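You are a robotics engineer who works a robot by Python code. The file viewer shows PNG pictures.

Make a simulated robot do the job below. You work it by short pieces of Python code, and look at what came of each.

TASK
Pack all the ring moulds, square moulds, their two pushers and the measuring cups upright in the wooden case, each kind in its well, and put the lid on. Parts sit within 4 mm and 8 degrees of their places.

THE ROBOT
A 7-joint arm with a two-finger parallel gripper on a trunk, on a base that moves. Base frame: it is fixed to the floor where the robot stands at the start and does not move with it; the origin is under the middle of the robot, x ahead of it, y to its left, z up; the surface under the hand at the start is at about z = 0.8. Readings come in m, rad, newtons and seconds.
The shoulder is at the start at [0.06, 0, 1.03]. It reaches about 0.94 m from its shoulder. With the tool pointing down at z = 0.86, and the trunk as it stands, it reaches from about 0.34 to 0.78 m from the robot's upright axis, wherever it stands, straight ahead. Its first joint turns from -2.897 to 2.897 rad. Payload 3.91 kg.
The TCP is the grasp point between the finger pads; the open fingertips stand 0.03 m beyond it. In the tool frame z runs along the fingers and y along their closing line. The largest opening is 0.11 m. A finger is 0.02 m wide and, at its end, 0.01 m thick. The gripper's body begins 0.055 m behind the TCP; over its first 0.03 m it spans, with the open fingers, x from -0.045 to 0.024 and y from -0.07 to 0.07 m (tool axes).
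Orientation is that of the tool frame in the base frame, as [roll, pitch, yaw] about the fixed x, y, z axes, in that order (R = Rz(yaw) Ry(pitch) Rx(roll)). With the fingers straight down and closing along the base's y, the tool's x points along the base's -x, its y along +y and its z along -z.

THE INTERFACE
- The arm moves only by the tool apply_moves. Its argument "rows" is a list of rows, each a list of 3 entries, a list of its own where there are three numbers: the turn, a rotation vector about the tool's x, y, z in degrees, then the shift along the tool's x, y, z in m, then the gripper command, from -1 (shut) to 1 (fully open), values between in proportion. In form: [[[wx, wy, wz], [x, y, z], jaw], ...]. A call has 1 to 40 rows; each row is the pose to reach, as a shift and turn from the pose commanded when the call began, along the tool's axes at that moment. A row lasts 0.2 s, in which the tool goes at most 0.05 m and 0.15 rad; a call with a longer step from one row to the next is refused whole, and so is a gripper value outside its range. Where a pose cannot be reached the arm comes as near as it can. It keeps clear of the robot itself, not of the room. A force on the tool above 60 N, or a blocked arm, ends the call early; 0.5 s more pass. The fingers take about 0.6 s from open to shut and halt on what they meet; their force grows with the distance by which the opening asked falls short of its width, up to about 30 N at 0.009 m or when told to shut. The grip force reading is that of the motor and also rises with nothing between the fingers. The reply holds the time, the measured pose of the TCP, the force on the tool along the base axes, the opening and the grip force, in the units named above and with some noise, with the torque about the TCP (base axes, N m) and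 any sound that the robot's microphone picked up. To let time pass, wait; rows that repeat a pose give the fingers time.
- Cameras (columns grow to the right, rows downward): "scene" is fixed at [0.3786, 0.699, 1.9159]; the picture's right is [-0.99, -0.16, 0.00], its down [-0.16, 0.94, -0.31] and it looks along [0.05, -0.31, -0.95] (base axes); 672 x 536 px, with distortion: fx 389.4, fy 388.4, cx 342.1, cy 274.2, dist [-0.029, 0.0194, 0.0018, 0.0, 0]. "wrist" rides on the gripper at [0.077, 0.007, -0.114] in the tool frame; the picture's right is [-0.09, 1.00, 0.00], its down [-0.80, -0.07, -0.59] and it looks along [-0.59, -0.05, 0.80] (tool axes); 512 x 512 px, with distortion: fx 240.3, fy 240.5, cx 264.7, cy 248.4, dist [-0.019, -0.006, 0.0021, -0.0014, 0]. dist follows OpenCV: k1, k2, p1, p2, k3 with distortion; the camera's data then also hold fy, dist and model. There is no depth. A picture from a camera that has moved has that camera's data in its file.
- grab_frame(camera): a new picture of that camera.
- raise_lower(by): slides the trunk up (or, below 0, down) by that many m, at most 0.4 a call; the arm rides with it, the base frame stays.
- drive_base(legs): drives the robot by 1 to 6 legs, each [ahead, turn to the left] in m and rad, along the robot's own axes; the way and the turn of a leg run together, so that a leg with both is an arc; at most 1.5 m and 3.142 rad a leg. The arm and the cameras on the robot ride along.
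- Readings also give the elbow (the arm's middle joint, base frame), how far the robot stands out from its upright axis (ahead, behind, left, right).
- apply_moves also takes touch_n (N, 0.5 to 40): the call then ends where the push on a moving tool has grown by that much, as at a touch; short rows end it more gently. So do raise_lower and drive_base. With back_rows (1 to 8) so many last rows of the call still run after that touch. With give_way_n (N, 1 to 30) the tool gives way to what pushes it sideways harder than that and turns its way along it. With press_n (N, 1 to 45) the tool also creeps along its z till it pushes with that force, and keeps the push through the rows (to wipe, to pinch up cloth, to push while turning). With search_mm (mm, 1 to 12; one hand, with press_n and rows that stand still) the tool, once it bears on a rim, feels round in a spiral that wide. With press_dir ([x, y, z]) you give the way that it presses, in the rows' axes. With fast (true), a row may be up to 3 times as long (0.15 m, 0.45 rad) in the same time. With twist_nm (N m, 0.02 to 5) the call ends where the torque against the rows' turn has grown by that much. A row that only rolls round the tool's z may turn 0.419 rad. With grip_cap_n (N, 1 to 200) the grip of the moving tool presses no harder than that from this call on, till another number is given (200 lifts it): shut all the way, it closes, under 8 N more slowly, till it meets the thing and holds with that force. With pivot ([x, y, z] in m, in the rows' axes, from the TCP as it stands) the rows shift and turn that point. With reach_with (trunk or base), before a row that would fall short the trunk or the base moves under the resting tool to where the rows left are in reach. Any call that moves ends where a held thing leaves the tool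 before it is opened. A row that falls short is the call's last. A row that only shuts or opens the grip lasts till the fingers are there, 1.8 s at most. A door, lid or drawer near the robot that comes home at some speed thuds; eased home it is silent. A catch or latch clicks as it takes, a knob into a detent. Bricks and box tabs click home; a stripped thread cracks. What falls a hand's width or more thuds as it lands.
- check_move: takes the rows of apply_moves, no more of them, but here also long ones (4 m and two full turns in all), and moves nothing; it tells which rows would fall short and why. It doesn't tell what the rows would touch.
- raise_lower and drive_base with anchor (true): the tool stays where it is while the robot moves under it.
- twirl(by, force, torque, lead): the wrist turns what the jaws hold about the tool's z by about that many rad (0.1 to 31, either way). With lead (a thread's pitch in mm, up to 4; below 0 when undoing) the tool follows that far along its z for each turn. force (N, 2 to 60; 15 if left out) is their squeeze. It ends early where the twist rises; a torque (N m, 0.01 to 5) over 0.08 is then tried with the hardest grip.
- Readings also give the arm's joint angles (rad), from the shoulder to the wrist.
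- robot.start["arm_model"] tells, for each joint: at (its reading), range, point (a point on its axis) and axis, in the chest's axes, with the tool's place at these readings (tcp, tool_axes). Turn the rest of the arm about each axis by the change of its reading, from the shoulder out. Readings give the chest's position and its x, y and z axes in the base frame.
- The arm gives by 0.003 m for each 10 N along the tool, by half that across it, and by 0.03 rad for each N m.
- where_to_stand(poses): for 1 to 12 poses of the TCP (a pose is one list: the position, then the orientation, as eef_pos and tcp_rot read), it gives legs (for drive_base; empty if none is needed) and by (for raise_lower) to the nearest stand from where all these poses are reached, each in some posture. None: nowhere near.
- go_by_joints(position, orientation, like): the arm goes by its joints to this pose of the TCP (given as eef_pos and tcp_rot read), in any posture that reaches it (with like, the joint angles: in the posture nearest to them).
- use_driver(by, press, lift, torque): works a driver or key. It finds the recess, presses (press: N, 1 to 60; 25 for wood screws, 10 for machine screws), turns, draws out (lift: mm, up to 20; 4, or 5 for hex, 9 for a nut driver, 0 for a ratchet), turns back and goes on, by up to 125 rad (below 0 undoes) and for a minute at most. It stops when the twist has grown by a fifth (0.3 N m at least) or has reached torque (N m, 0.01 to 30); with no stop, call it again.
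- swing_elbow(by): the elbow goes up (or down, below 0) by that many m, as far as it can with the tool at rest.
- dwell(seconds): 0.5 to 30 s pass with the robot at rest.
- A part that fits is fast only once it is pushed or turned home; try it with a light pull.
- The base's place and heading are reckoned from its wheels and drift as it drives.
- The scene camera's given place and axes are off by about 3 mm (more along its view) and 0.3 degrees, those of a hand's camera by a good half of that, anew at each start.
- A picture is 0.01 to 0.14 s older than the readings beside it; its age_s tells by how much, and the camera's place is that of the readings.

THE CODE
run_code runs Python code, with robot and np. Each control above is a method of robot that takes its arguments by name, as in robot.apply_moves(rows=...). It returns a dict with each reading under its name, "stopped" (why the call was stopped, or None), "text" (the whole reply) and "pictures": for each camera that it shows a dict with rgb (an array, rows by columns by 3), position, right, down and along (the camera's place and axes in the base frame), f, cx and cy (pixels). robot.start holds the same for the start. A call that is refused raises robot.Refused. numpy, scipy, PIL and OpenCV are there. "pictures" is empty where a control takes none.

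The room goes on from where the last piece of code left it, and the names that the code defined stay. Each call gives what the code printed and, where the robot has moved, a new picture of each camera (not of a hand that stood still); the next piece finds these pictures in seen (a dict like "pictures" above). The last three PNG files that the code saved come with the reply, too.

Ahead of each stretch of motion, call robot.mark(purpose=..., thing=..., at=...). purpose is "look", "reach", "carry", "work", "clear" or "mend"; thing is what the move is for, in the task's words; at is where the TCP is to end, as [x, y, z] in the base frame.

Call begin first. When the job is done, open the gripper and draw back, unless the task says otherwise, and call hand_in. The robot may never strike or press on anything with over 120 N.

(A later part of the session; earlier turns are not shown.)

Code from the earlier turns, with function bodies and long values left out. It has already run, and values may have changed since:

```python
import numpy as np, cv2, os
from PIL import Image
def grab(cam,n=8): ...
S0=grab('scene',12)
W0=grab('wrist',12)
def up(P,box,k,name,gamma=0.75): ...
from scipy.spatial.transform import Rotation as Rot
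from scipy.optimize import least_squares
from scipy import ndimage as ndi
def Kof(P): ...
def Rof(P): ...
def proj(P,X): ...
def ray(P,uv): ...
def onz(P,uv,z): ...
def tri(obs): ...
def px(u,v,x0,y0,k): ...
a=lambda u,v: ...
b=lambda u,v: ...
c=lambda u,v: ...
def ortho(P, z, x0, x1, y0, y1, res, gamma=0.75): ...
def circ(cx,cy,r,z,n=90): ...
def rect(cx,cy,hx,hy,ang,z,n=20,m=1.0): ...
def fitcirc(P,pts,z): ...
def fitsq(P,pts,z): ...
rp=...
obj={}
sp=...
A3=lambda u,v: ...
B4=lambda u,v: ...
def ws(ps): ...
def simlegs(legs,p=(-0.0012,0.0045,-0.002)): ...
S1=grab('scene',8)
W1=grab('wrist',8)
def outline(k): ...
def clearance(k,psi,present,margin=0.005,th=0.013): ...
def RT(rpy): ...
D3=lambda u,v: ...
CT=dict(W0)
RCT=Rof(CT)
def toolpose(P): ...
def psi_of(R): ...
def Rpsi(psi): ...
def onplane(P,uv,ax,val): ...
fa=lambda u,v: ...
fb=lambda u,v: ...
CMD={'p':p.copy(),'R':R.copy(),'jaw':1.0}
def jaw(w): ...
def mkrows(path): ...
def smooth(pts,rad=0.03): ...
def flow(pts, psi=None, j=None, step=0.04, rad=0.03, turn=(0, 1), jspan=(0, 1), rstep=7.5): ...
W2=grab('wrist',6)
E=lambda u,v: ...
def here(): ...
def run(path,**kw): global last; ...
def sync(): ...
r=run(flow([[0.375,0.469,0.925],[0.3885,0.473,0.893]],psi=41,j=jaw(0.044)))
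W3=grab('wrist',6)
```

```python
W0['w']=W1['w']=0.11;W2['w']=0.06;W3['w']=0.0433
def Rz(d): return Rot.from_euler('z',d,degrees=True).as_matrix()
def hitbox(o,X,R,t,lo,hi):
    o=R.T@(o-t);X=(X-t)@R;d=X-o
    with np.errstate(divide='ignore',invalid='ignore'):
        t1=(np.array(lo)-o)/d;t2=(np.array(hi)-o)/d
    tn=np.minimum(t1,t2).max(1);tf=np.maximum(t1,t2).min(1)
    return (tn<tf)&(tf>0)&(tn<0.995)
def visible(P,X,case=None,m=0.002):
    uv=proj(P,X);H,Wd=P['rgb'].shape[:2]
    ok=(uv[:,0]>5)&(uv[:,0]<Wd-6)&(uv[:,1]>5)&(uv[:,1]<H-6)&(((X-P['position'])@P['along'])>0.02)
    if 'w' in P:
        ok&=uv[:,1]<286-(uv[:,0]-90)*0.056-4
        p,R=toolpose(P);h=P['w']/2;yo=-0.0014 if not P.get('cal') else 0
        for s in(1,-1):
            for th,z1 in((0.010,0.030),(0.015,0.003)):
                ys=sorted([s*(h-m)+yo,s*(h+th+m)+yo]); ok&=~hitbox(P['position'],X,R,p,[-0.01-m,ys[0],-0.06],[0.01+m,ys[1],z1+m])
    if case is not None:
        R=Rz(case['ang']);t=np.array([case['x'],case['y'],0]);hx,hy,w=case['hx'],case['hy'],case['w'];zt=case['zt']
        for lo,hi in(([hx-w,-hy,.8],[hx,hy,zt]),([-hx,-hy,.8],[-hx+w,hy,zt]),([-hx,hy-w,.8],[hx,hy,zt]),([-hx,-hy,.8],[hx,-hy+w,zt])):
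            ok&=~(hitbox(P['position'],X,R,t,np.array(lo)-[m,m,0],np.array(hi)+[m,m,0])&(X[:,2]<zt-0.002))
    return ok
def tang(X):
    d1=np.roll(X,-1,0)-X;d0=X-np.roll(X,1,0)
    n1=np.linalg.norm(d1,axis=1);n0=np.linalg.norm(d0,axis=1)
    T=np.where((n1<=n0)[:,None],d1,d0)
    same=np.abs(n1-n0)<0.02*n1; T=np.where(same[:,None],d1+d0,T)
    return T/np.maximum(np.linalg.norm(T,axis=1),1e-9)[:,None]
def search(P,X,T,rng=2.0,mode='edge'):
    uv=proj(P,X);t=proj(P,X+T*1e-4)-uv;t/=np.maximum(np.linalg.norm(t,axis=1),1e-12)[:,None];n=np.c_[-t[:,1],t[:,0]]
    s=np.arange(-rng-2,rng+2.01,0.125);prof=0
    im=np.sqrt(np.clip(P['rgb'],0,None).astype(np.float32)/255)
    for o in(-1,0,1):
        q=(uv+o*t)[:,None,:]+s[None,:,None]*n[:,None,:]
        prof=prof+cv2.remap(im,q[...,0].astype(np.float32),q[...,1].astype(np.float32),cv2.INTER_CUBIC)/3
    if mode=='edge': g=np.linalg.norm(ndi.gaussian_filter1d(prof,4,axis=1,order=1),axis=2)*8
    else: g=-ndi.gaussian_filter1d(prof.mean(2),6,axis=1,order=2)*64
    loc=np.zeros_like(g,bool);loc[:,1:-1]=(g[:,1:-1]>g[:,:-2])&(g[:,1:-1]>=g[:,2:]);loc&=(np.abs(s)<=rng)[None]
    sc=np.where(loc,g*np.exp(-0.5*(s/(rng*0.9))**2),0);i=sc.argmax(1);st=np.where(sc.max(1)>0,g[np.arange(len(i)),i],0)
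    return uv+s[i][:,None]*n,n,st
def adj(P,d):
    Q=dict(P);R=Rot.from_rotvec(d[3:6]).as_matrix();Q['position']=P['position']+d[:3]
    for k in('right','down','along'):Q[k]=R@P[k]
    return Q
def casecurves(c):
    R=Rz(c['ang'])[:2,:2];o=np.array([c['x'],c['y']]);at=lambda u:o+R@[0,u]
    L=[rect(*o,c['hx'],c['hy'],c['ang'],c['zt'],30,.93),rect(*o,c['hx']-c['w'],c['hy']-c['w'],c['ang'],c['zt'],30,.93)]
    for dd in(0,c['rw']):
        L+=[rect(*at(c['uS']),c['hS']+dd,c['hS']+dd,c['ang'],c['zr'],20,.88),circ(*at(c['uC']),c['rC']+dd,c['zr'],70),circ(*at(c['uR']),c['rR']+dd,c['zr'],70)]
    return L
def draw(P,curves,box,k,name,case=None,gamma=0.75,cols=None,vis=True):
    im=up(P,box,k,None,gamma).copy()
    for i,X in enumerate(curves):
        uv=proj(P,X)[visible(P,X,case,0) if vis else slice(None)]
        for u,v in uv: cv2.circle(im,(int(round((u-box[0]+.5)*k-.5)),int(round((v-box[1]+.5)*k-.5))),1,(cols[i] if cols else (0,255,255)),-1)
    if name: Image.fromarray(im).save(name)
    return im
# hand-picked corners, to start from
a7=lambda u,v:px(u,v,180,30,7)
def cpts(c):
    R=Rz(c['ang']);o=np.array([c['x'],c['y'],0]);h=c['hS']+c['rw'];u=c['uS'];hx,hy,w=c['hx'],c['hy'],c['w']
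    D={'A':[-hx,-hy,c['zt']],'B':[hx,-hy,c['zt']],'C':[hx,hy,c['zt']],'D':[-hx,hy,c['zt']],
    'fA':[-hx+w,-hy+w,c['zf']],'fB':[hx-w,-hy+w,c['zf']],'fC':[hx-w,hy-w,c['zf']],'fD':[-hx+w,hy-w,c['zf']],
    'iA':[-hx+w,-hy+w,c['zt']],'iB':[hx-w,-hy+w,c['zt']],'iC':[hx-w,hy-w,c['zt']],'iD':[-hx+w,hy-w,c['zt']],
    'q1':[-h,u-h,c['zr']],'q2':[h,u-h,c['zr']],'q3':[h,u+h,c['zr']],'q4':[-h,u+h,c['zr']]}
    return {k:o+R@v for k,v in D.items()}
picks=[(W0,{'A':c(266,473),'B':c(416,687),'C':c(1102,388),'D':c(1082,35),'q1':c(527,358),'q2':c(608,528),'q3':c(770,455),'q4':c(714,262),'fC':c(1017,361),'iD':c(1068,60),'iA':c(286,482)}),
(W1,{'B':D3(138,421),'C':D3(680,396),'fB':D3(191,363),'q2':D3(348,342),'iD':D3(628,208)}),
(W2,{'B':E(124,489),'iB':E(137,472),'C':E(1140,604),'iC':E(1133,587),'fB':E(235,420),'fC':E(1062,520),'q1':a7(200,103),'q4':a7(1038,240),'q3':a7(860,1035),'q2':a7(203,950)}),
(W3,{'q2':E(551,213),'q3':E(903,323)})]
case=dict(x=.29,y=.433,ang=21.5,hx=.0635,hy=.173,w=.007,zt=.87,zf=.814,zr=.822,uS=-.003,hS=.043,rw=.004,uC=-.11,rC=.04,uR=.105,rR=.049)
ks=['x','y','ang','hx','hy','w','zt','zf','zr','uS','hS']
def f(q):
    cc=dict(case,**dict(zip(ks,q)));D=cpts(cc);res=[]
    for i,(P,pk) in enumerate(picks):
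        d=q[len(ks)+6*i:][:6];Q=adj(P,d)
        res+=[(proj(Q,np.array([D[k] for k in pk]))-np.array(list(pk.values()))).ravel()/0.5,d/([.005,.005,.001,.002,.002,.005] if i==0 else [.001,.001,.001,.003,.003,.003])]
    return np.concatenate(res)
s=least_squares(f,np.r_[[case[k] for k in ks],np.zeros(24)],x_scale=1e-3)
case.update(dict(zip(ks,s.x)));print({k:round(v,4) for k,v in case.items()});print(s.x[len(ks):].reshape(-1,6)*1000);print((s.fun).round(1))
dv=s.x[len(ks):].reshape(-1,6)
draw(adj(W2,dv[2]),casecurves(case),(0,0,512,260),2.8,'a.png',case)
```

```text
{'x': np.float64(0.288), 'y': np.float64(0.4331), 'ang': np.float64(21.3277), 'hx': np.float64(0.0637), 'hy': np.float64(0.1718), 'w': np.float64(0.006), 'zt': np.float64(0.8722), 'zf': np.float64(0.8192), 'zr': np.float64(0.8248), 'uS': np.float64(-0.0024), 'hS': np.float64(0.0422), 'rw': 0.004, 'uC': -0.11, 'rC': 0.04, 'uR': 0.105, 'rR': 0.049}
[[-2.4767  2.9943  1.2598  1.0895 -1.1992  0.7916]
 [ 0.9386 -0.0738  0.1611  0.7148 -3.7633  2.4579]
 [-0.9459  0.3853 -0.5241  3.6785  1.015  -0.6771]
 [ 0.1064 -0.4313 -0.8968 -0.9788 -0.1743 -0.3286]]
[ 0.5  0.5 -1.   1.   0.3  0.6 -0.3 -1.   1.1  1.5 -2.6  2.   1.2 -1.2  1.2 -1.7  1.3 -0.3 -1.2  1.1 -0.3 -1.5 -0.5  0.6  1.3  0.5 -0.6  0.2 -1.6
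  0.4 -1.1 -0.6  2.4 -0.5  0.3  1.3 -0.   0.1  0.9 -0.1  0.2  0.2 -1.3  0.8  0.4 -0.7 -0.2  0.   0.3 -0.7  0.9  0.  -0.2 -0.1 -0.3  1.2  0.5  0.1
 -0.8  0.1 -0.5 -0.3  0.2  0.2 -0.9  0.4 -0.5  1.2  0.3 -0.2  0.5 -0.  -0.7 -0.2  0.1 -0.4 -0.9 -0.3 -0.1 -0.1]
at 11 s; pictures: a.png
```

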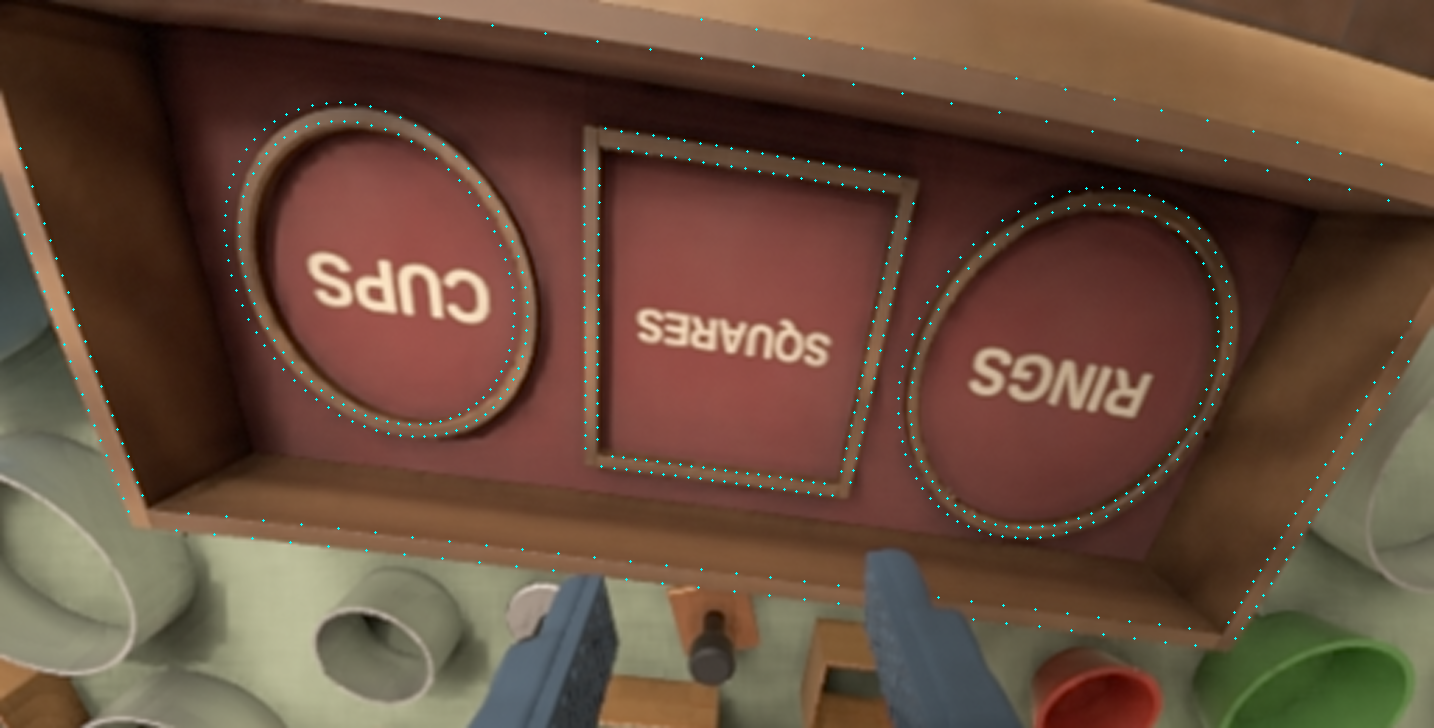

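```python
case['uC']=-0.1075;case['rC']=0.0398;case['uR']=0.1055;case['rR']=0.0487;case['rw']=0.0037
def fitviews(views,case,ks,dv,sig,rngs=(2.5,1.5,1.2),extra=None):
    dv=np.array(dv,float);case=dict(case)
    for rng in rngs:
        obs=[]
        L=casecurves(case);X=np.vstack(L);T=np.vstack([tang(x) for x in L])
        for P,d in zip(views,dv):
            Q=adj(P,d);v=visible(Q,X,case)
            if extra is not None: v&=extra(Q,X)
            uv,n,st=search(Q,X,T,rng);v&=st>0.012
            obs.append((v,uv[v],n[v],np.clip(st[v]/0.04,0,1)))
        def f(q):
            X=np.vstack(casecurves(dict(case,**dict(zip(ks,q)))));res=[];pr=[]
            for i,(P,(v,uv,n,w)) in enumerate(zip(views,obs)):
                d=q[len(ks)+6*i:][:6];e=((proj(adj(P,d),X[v])-uv)*n).sum(1)/0.3
                res.append(np.sign(e)*np.sqrt(np.log1p(e*e))*w*0.7);pr.append(d/sig[i])
            return np.concatenate(res+pr)
        s=least_squares(f,np.r_[[case[k] for k in ks],dv.ravel()],x_scale=1e-3,max_nfev=30)
        case.update({k:float(v) for k,v in zip(ks,s.x)});dv=s.x[len(ks):].reshape(-1,6)
    X=np.vstack(casecurves(case))
    print('n,med px',[(int(v.sum()),round(float(np.median(np.abs(((proj(adj(P,d),X[v])-uv)*n).sum(1)))),2)) for P,d,(v,uv,n,w) in zip(views,dv,obs)])
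    return case,dv
sg=np.array([.001,.001,.001,.003,.003,.003])
allk=['x','y','ang','hx','hy','w','zt','zr','uS','hS','rw','uC','rC','uR','rR']
case,dv=fitviews([W0,W1,W2,W3],case,allk,dv,[np.array([.005,.005,.001,.002,.002,.005]),sg,sg,sg])
print({k:round(float(v),4) for k,v in case.items()});print(dv*1000)
draw(adj(W2,dv[2]),casecurves(case),(0,0,512,260),2.8,'a.png',case);draw(adj(W3,dv[3]),casecurves(case),(0,0,512,260),2.8,'b.png',case)
Q2,Q3=adj(W2,dv[2]),adj(W3,dv[3]);Q0=adj(W0,dv[0])
b8=lambda u,v:px(u,v,190,120,8);b5=lambda u,v:px(u,v,100,180,5)
print('knob',tri([(Q2,b5(771,289)),(Q3,b8(594,676)),(Q0,c(737,606))]))
print('plate corner',tri([(Q2,b5(858,256)),(Q3,b8(755,660)),(Q0,c(762,583))]))
print('s1 top',tri([(Q2,b5(977,288)),(Q3,E(835,556)),(Q0,c(812,567))]),'bottom',tri([(Q2,b5(957,205)),(Q3,E(815,499)),(Q0,c(795,541))]))
print('s6 top',tri([(Q2,b5(112,495)),(Q3,E(165,642)),(Q0,c(547,803))]),'bottom',tri([(Q2,b5(171,405)),(Q3,E(226,587)),(Q0,c(544,772))]))
```

```text
n,med px [(668, 0.17), (411, 0.19), (615, 0.19), (258, 0.2)]
{'x': 0.2888, 'y': 0.4323, 'ang': 21.4444, 'hx': 0.064, 'hy': 0.1721, 'w': 0.006, 'zt': 0.873, 'zf': 0.8192, 'zr': 0.826, 'uS': -0.0022, 'hS': 0.042, 'rw': 0.0042, 'uC': -0.1065, 'rC': 0.0393, 'uR': 0.1071, 'rR': 0.048}
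[[-1.8465  3.7366  0.0656  0.168  -2.4481  4.0147]
 [ 0.5743  0.1398  0.7302  0.4762 -4.6162  1.5878]
 [-0.1535  0.301   0.0069  1.0796  1.0377  0.224 ]
 [-0.3462 -0.5795 -0.7983  0.8597 -4.6888 -1.5918]]
knob (array([0.388 , 0.474 , 0.8492]), [0.0003, 0.0003, 0.0007])
plate corner (array([0.3892, 0.4958, 0.8184]), [0.0005, 0.0003, 0.0003])
s1 top (array([0.3702, 0.5139, 0.8447]), [0.0005, 0.0009, 0.001]) bottom (array([0.3693, 0.5132, 0.81  ]), [0.0007, 0.0006, 0.001])
s6 top (array([0.5192, 0.3623, 0.8477]), [0.0005, 0.0002, 0.0007]) bottom (array([0.5229, 0.3609, 0.8105]), [0.0005, 0.0003, 0.0007])
at 11 s; pictures: a.png, b.png
```

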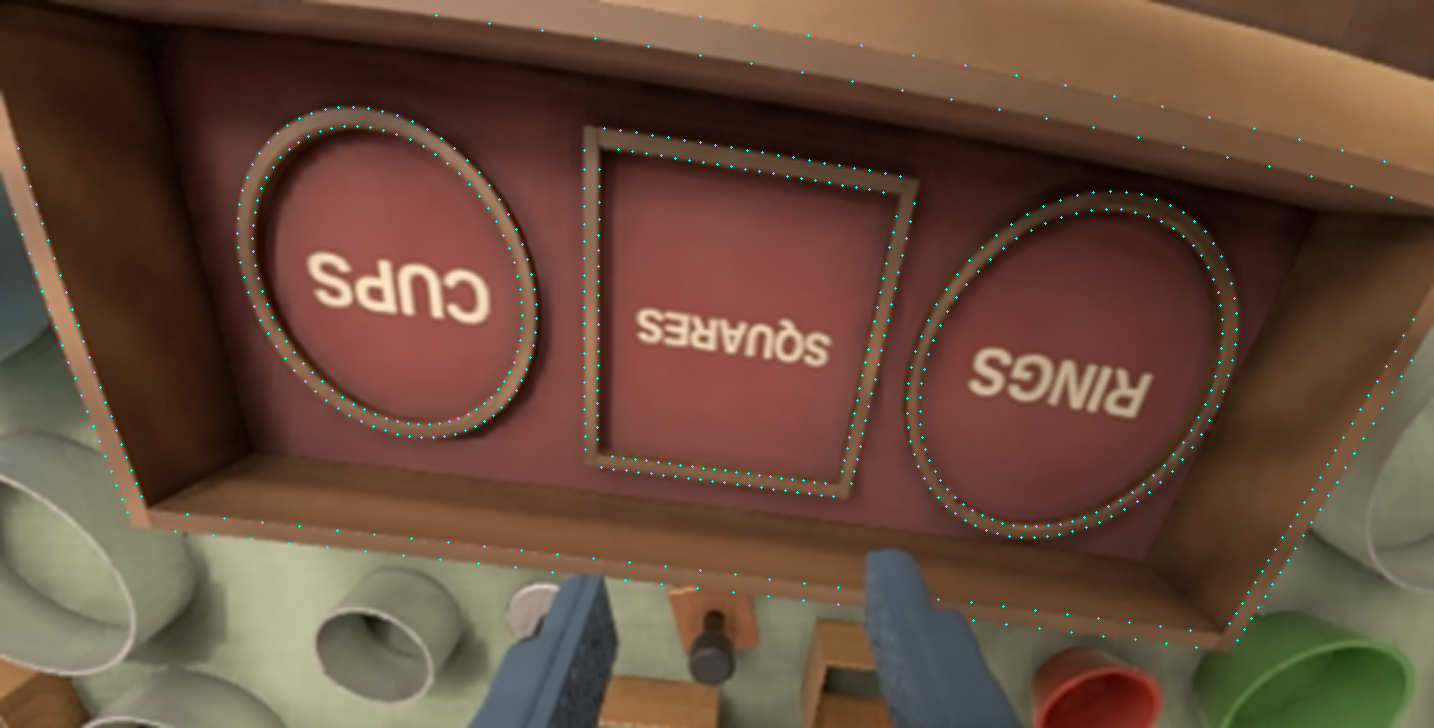

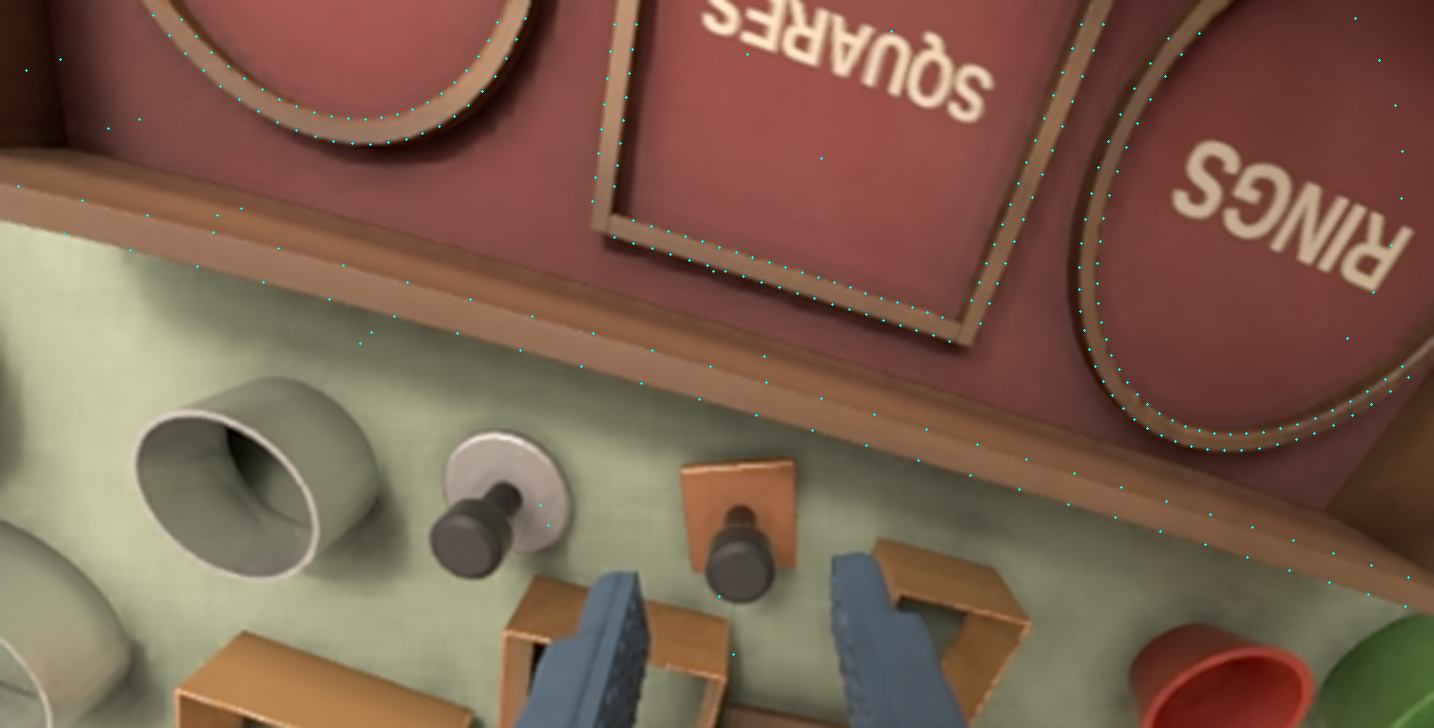

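```python
# rebuild the commanded pose: it began exactly vertical
pW1,RW1=toolpose(W1);pW2,RW2=toolpose(W2);pW3,RW3=toolpose(W3)
Rt0=Rpsi(22.78);d1=Rt0@RW1.T@(np.array([0.325,0.455,0.945])-pW1);Rt1=Rt0@RW1.T@Rpsi(34)
d2=Rt1@RW2.T@(np.array([0.3885,0.473,0.893])-pW2);Rt2=Rt1@RW2.T@Rpsi(41)
est=np.array([pW1+d1+d2,np.array([0.0755,0.6212,1.0902])+d1+d2,pW2+d2,np.array([0.3267,0.4535,0.9464])+d2,pW3,last['eef_pos']]);print(est,est.mean(0))
CMD['p']=est.mean(0);CMD['R']=Rt2;print(psi_of(Rt2),Rot.from_matrix(Rt2@Rpsi(41).T).as_rotvec())
CT0=dict(CT);CT=dict(CT);CT['position']=CT0['position']+[0,0.0014,0]
def toolpose(P):
    R=Rof(P).T@RCT; return P['position']-R@(CT if P.get('cal') else CT0)['position'],R
def setpose(P,p,R):
    Q=dict(P);Q['cal']=True;Q['position']=p+R@CT['position']
    for k,v in zip(('right','down','along'),RCT):Q[k]=R@v
    return Q
_vis=visible
def visible(P,X,case=None,m=0.002):
    cc=(X-P['position'])@Rof(P).T
    return _vis(P,X,case,m)&(np.hypot(cc[:,0],cc[:,1])<1.55*cc[:,2])
PICS=[]
def pic(n=5):
    P=grab('wrist',n);Q=setpose(P,CMD['p'],CMD['R']);Q['w']=last['grip_width'];Q['read']=toolpose(P);PICS.append(Q);return Q
V=setpose(W3,CMD['p'],CMD['R'])
print('knob',onz(V,b8(594,676),0.8492),'plate',onz(V,[b8(424,386),b8(748,361),b8(755,660),b8(460,677)],0.8135),fitsq(V,[b8(424,386),b8(748,361),b8(755,660),b8(460,677)],0.8135))
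print('knob r',fitcirc(V,[b8(498,672),b8(594,766),b8(693,672),b8(525,740),b8(665,738)],0.848))
print('round',fitcirc(V,[E(413,440),E(463,402),E(529,462),E(495,513)],0.8135),onz(V,E(432,506),0.8492))
```

```text
[[0.3865 0.476  0.8928]
 [0.3885 0.4747 0.8932]
 [0.3885 0.4734 0.8932]
 [0.3877 0.4738 0.894 ]
 [0.3877 0.4756 0.8934]
 [0.3883 0.4758 0.8942]] [0.3879 0.4749 0.8935]
41.35595588271238 [-0.0005 -0.003   0.0062]
knob [[0.3875 0.4752 0.8492]] plate [[0.3861 0.4527 0.8135]
 [0.3647 0.4773 0.8135]
 [0.3897 0.4985 0.8135]
 [0.4107 0.4735 0.8135]] [ 0.3878  0.4755  0.0163 40.3503]
knob r [0.3883 0.4758 0.0089]
round [0.4225 0.4159 0.0183] [[0.4223 0.4152 0.8492]]
at 11 s; pictures: none, as the robot has not moved
```

```python
def hold(j,n=1): return [(CMD['p'].copy(),psi_of(CMD['R']),j)]*n
def grasp(p,psi,wopen,wshut):
    path=flow([p],psi=psi,j=jaw(wopen),step=0.025,turn=(0,.6),jspan=(0,.4))
    return run(path+[(np.array(p),psi,jaw(wshut))]*1)
robot.mark(purpose="reach",thing="square pusher",at=[0.3878,0.4753,0.866])
r=grasp([0.3878,0.4753,0.866],40.35,0.034,0.011)
Vg=pic(3);up(Vg,(170,140,350,290),6,'a.png')
```

```text
t=12.0 tcp [0.388  0.4743 0.8658] err_mm [ 0.2 -1.  -0.2] rot_err [ 0.23 -0.07  0.08] F=[0.3, 0.0, 0.5] w=0.0167 g=19.0 stop=None
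at 12 s; pictures: scene, wrist, a.png
```

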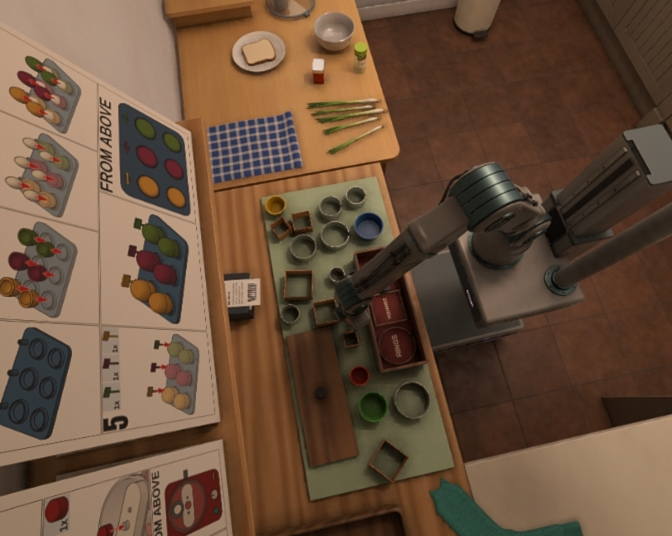

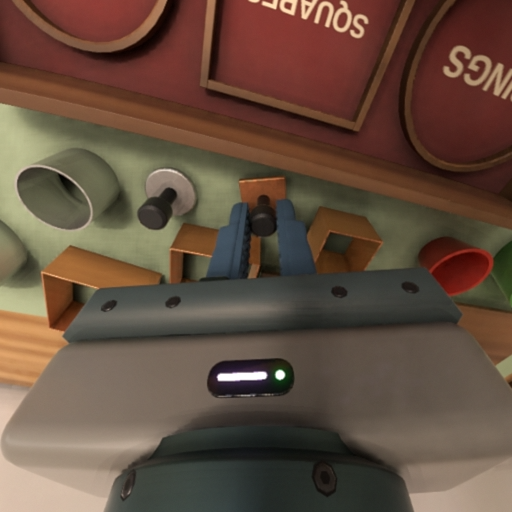

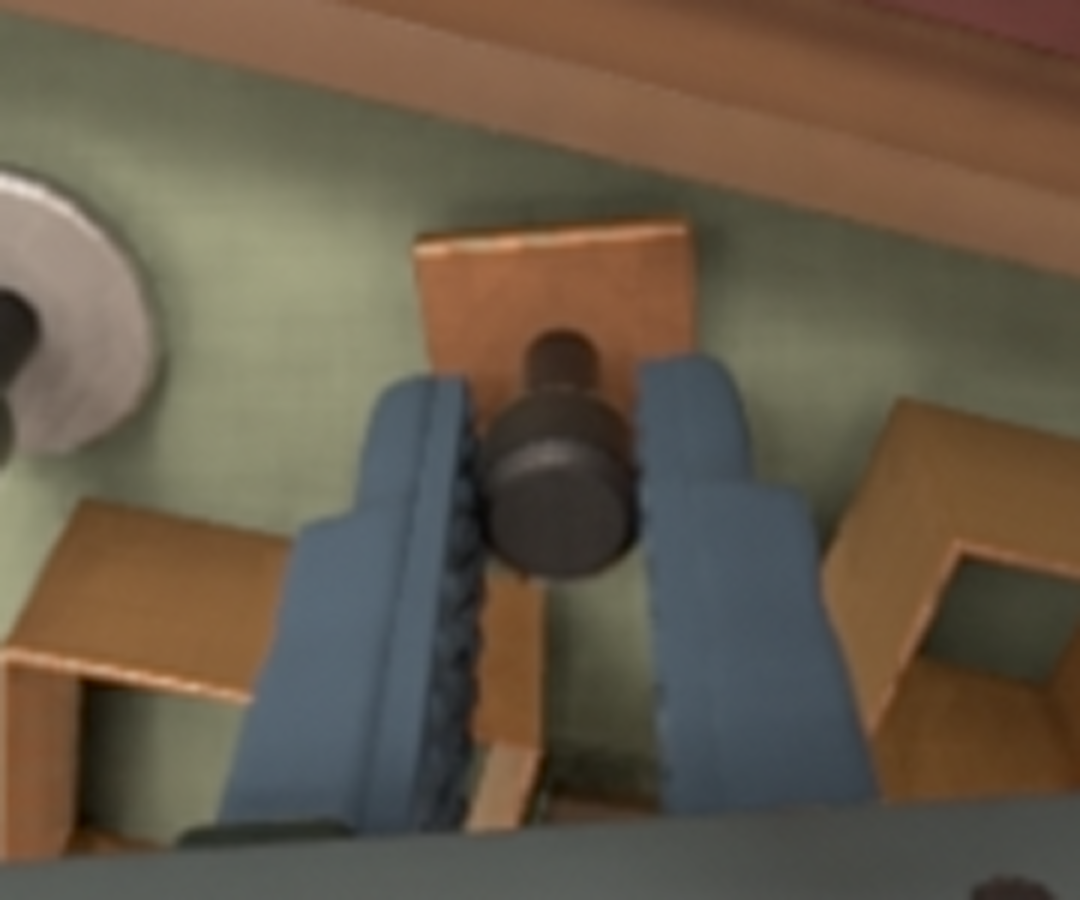

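```python
G6=lambda u,v:px(u,v,170,140,6)
print(onz(Vg,[G6(416,251),G6(688,229)],0.8135))
robot.mark(purpose="carry",thing="square pusher",at=[0.289,0.4316,0.875])
p=CMD['p']
r=run(flow([[p[0],p[1],0.947],[0.289,0.4316,0.947],[0.289,0.4316,0.887]],psi=21.4,turn=(.1,.8),step=0.035))
V4=pic();up(V4,(130,60,400,300),4.5,'a.png')
```

```text
[[0.3864 0.4532 0.8135]
 [0.3655 0.478  0.8135]]
t=14.0 tcp [0.2879 0.4311 0.8868] err_mm [-1.1 -0.5 -0.2] rot_err [ 0.07 -0.08 -0.17] F=[0.6, -0.5, 0.0] w=0.0167 g=19.0 stop=None
at 14 s; pictures: scene, wrist, a.png
```

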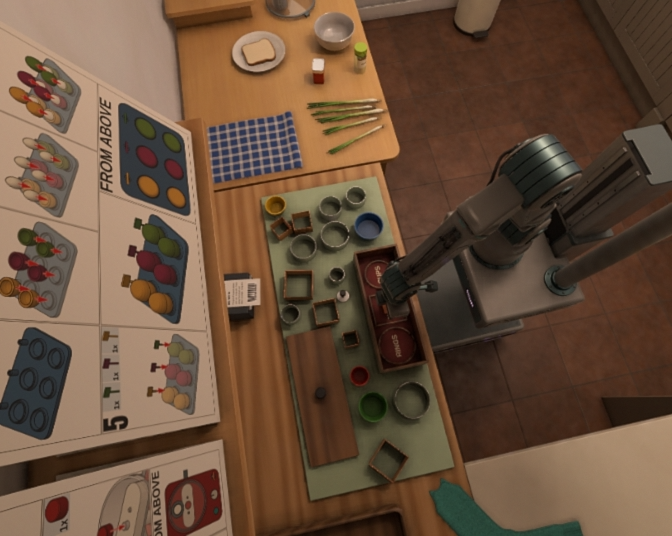

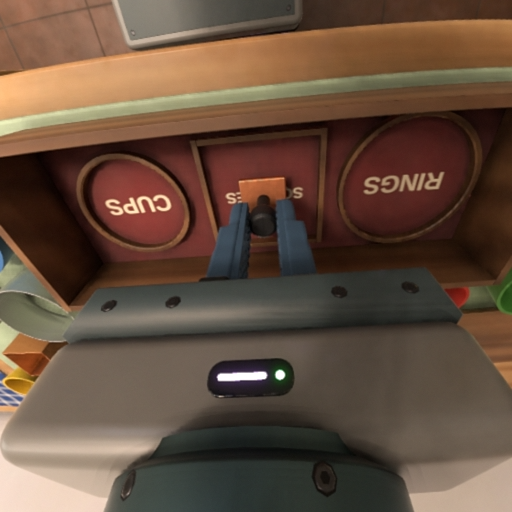

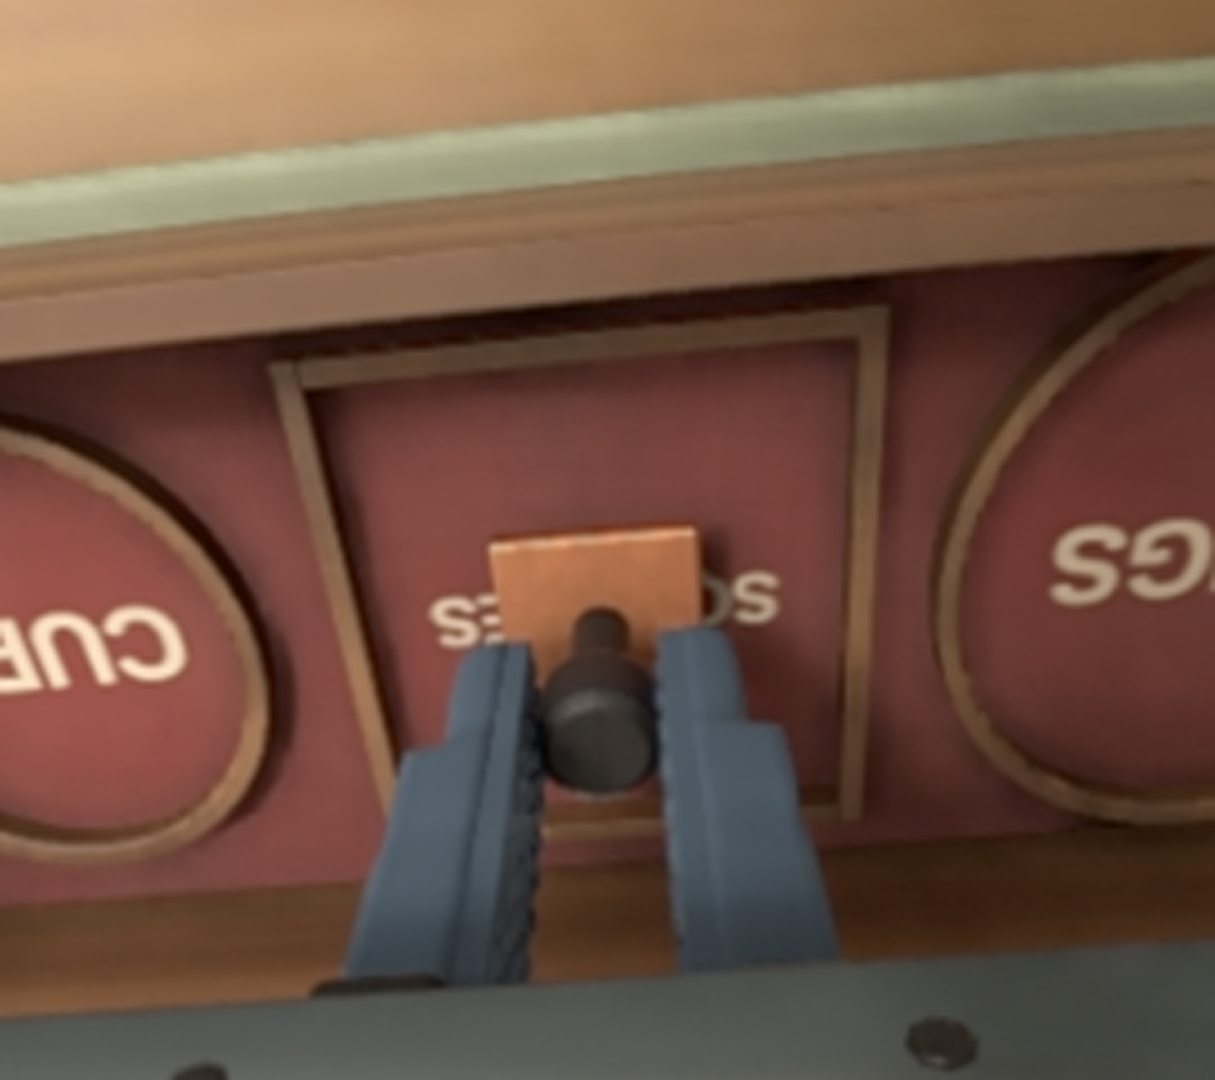

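```python
def cal(P):
    p,R=toolpose(P);Q=setpose(P,p,R);return Q
views=[cal(W0),cal(W1),cal(W2),V,Vg,V4]
def notpusher(Q,X):
    uv=proj(Q,X);return ~((abs(uv[:,0]-262)<30)&(uv[:,1]>170))
sgc=np.array([.0006,.0006,.0006,.002,.002,.002])
case['x']-=0.0005;case['y']+=0.0012
case,dv=fitviews(views,case,allk,np.r_[dv,[dv[3]*0],[dv[3]*0]],[np.array([.005,.005,.001,.002,.002,.005]),sg,sg,sgc,sgc,sgc],rngs=(3,2.5,1.5,1.2),extra=notpusher)
print({k:round(float(v),4) for k,v in case.items()});print(dv*1000)
def well(k,c=None):
    c=c or case;return np.array([c['x'],c['y']])+Rz(c['ang'])[:2,:2]@[0,c['u'+k]]
print(well('S'),well('R'),well('C'))
Q=adj(V4,dv[-1]);draw(Q,casecurves(case),(0,60,512,320),2.8,'a.png',case)
H=lambda u,v:px(u,v,130,60,4.5)
e=onz(Q,[H(489,548),H(697,531)],0.8135+0.021)[:,:2];print(e,np.linalg.norm(e[1]-e[0]),np.degrees(np.arctan2(*(e[1]-e[0])[::-1]))-90)
print('plate centre',e.mean(0)+0.0163*np.array([np.cos(np.radians(21.4)),np.sin(np.radians(21.4))]),'knob',onz(Q,H(599,741),0.8492+0.021))
```

```text
n,med px [(600, 0.17), (411, 0.19), (590, 0.2), (253, 0.18), (220, 0.18), (446, 0.28)]
{'x': 0.2885, 'y': 0.434, 'ang': 21.4634, 'hx': 0.0638, 'hy': 0.1715, 'w': 0.0059, 'zt': 0.8743, 'zf': 0.8192, 'zr': 0.8274, 'uS': -0.0022, 'hS': 0.042, 'rw': 0.0042, 'uC': -0.1062, 'rC': 0.0392, 'uR': 0.1067, 'rR': 0.0479}
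[[-1.9843  3.9024  0.0381  1.1055 -2.6004  3.7154]
 [ 1.5528 -0.0861  0.5554  0.4936 -5.3651  1.7477]
 [ 0.4669  0.8964  0.6011  1.1205  1.3224  0.5494]
 [ 0.2543  0.6617  0.3585  0.7504 -1.9814 -0.7993]
 [ 0.2274 -0.6798 -0.277   1.4242 -1.7669  1.8757]
 [-1.1706 -0.3248 -0.5097  0.3844 -1.3149 -1.5995]]
[0.2893 0.432 ] [0.2495 0.5333] [0.3273 0.3352]
[[0.2795 0.4103]
 [0.2676 0.4411]] 0.032945944151441406 21.154574510120227
plate centre [0.2887 0.4316] knob [[0.2882 0.4312 0.8702]]
at 14 s; pictures: a.png
```

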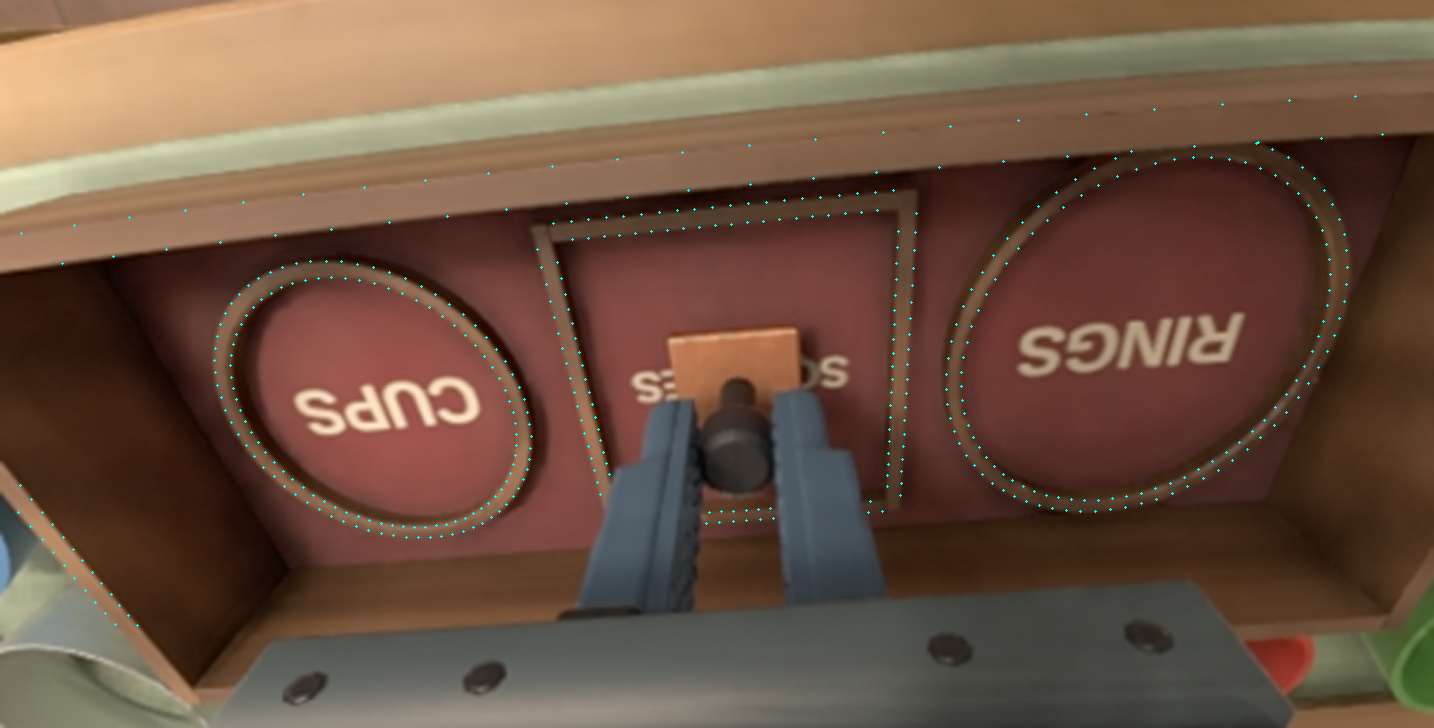

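```python
def lower(xy,psi,zs,touch=3):
    j=CMD['jaw'];return run([(np.array([*xy,z]),psi,j) for z in zs],touch_n=touch)
zs=[0.882,0.879]+list(np.arange(0.8775,0.8695,-0.0015))
r=lower([0.290,0.4323],21.6,zs);print(r['text'])
V5=pic(3);up(V5,(130,60,400,300),4.5,'a.png')
```

```text
t=16.0 tcp [0.2907 0.431  0.875 ] err_mm [ 0.7 -1.3  5. ] rot_err [-0.01 -0.02 -0.26] F=[-0.2, -0.8, 0.2] w=0.0167 g=18.7 stop=stopped in row 7: the force on the tool changed by as much as was asked; the commanded pose now lies on the row's line, as far along as the tool got
   ["stopped in row 7: the force on the tool changed by as much as was asked; the commanded pose now lies on the row's line, as far along as the tool got"]
clock: 16.0
eef_pos: [0.2898, 0.4316, 0.8729]
tcp_rot: [-3.141, -0.002, -2.769]
ft_force: [-0.2, -0.8, 0.2]
wrist_torque: [-0.03, -0.02, 0.05]
grip_width: 0.0167
grasp_force: 18.7
joint angles: [-0.391, 0.37, -0.11, 2.29, 0.084, 0.485, 0.237]
elbow: [0.1326, 0.3185, 1.3696]
joints allow a turn about the tool's z of: [3.84, -4.363]
trunk travel left (down, up): [-0.475, 0.135]
robot x, y, heading: [-0.0478, 0.1737, 0.401]
stands out: [0.466, 0.254, 0.281, 0.258]
chest position: [-0.0487, 0.1743, 1.0296]
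chest axes: [[0.9221, 0.3869, 0.0], [-0.3869, 0.9221, -0.0001], [0.0, 0.0001, 1.0]]
stopped in row 7: the force on the tool changed by as much as was asked; the commanded pose now lies on the row's line, as far along as the tool got
at 16 s; pictures: scene, wrist, a.png
```

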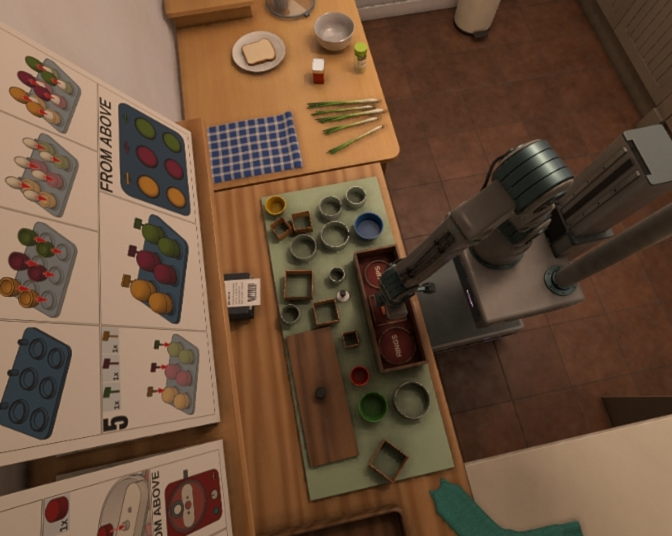

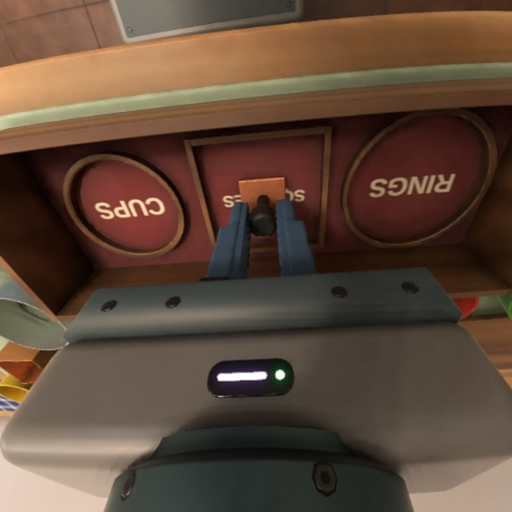

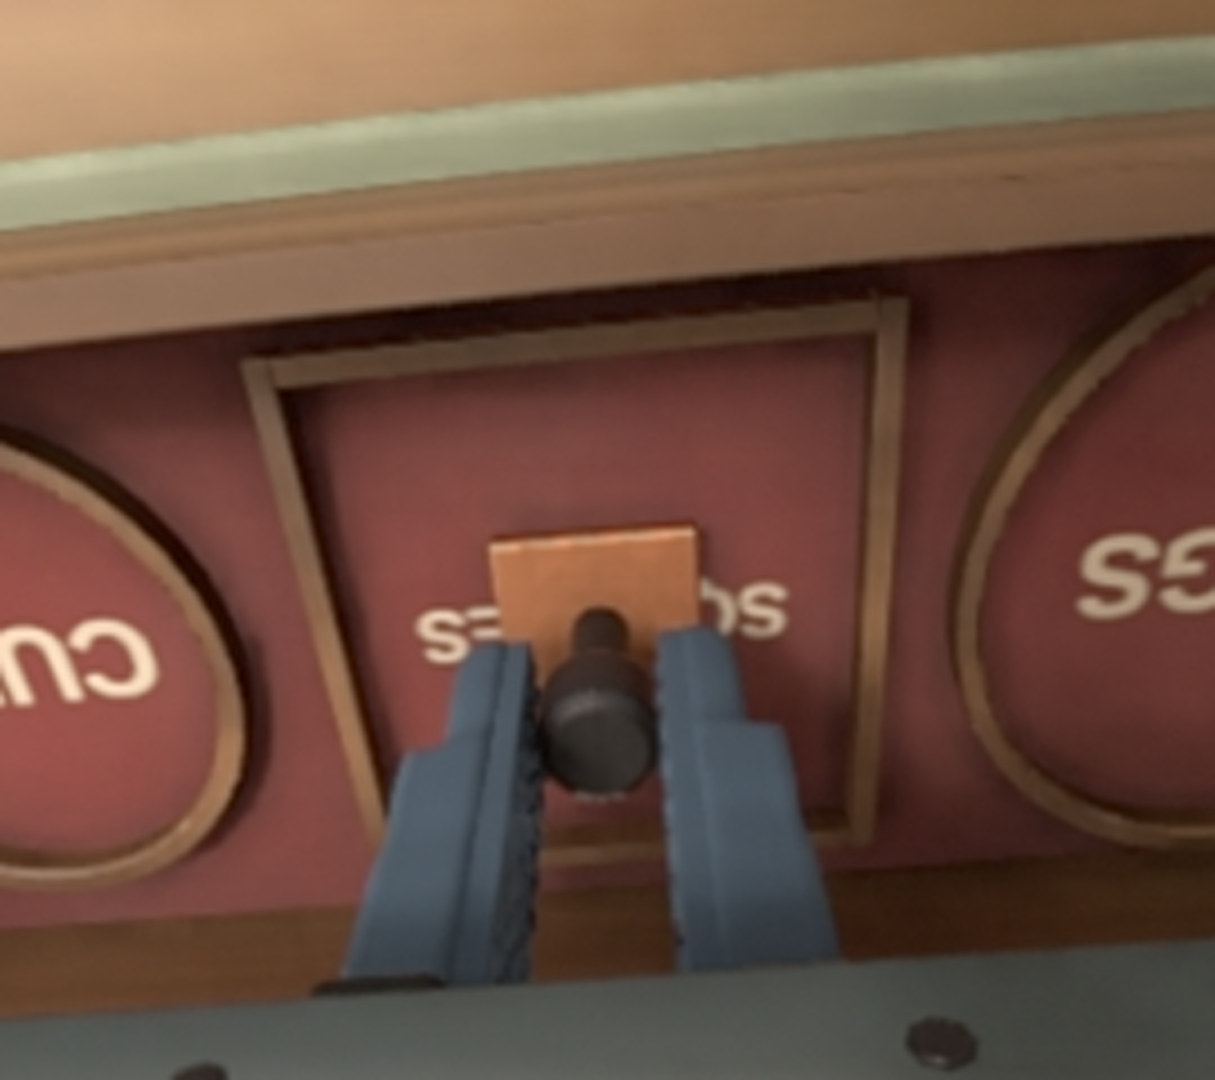

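```python
def loc(P,extra=None,sig=None,rngs=(3,2,1.2),d0=None):
    _,d=fitviews([P],case,[],[np.zeros(6) if d0 is None else d0],[np.array([.002,.002,.002,.003,.003,.003]) if sig is None else sig],rngs=rngs,extra=extra)
    Q=adj(P,d[0]);return Q
CMD['p']=np.array([0.290,0.4323,0.874]);V5=setpose(V5,CMD['p'],CMD['R'])
Q4=loc(V4,notpusher);Q5=loc(V5,notpusher);print(toolpose(Q4)[0],toolpose(Q5)[0])
print('knob',onz(Q5,H(599,741),0.8505+0.008),well('S'))
# scene camera against the case
SC=loc(S1,sig=np.array([.006,.006,.005,.005,.005,.005]),rngs=(2,1.5,1.0),d0=np.array([-.002,.005,.003,0,0,0]))
print(SC['position']-S1['position'])
ZM=0.811;ZT=0.8465
for k,v in rp.items(): obj[k]=fitcirc(SC,v,ZT if k[1].isdigit() else 0.84); print(k,obj[k],'D=%.1f'%(obj[k][2]*2000))
for k,v in sp.items(): obj[k]=fitsq(SC,v,ZT); print(k,obj[k],'side=%.1f'%(obj[k][2]*2000))
print('pushers',onz(SC,[a(773,1122),a(704,940)],0.8505))
def sqc(q,z0,z1,n=14): return [rect(q[0],q[1],q[2],q[2],q[3],z,n,.85) for z in(z1,z0)]
Qg=adj(Vg,dv[4])
draw(Qg,sum([sqc(obj[k],ZM,ZT) for k in('s1','s4','s6')],[])+[circ(*obj['r1'],z,50) for z in(ZM,ZT)],(0,130,420,330),3.4,'a.png')
draw(SC,casecurves(case),(340,235,440,380),8,'b.png',case)
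```

```text
n,med px [(439, 0.28)]
n,med px [(419, 0.27)]
[0.288  0.4312 0.8866] [0.2907 0.4324 0.8744]
knob [[0.2906 0.4324 0.8585]] [0.2893 0.432 ]
n,med px [(644, 0.23)]
[-0.0082 -0.0013  0.001 ]
r3 [0.4344 0.0986 0.0299] D=59.8
r4 [0.5061 0.1491 0.033 ] D=66.0
r6 [0.4757 0.2385 0.0412] D=82.4
r5 [0.5614 0.2935 0.038 ] D=76.1
r1 [0.4485 0.3637 0.0219] D=43.8
r2 [0.5571 0.4979 0.0251] D=50.2
r7 [0.1949 0.671  0.0453] D=90.7
yellow [0.6749 0.171  0.0342] D=68.5
blue [0.3802 0.1923 0.0453] D=90.6
red [0.3392 0.6332 0.0277] D=55.4
green [0.2933 0.7064 0.0378] D=75.6
s2 [  0.64     0.2424   0.0218 -38.2855] side=43.6
s3 [ 0.5815  0.2126  0.0266 21.6923] side=53.3
s6 [0.5514 0.4102 0.0394 9.816 ] side=78.8
s4 [ 0.4594  0.4767  0.031  20.9432] side=62.0
s1 [ 0.3793  0.5408  0.019  20.2361] side=38.0
s5 [  0.2361   0.8266   0.0344 -25.785 ] side=68.7
pushers [[0.3873 0.4756 0.8505]
 [0.4219 0.4149 0.8505]]
at 16 s; pictures: a.png, b.png
```

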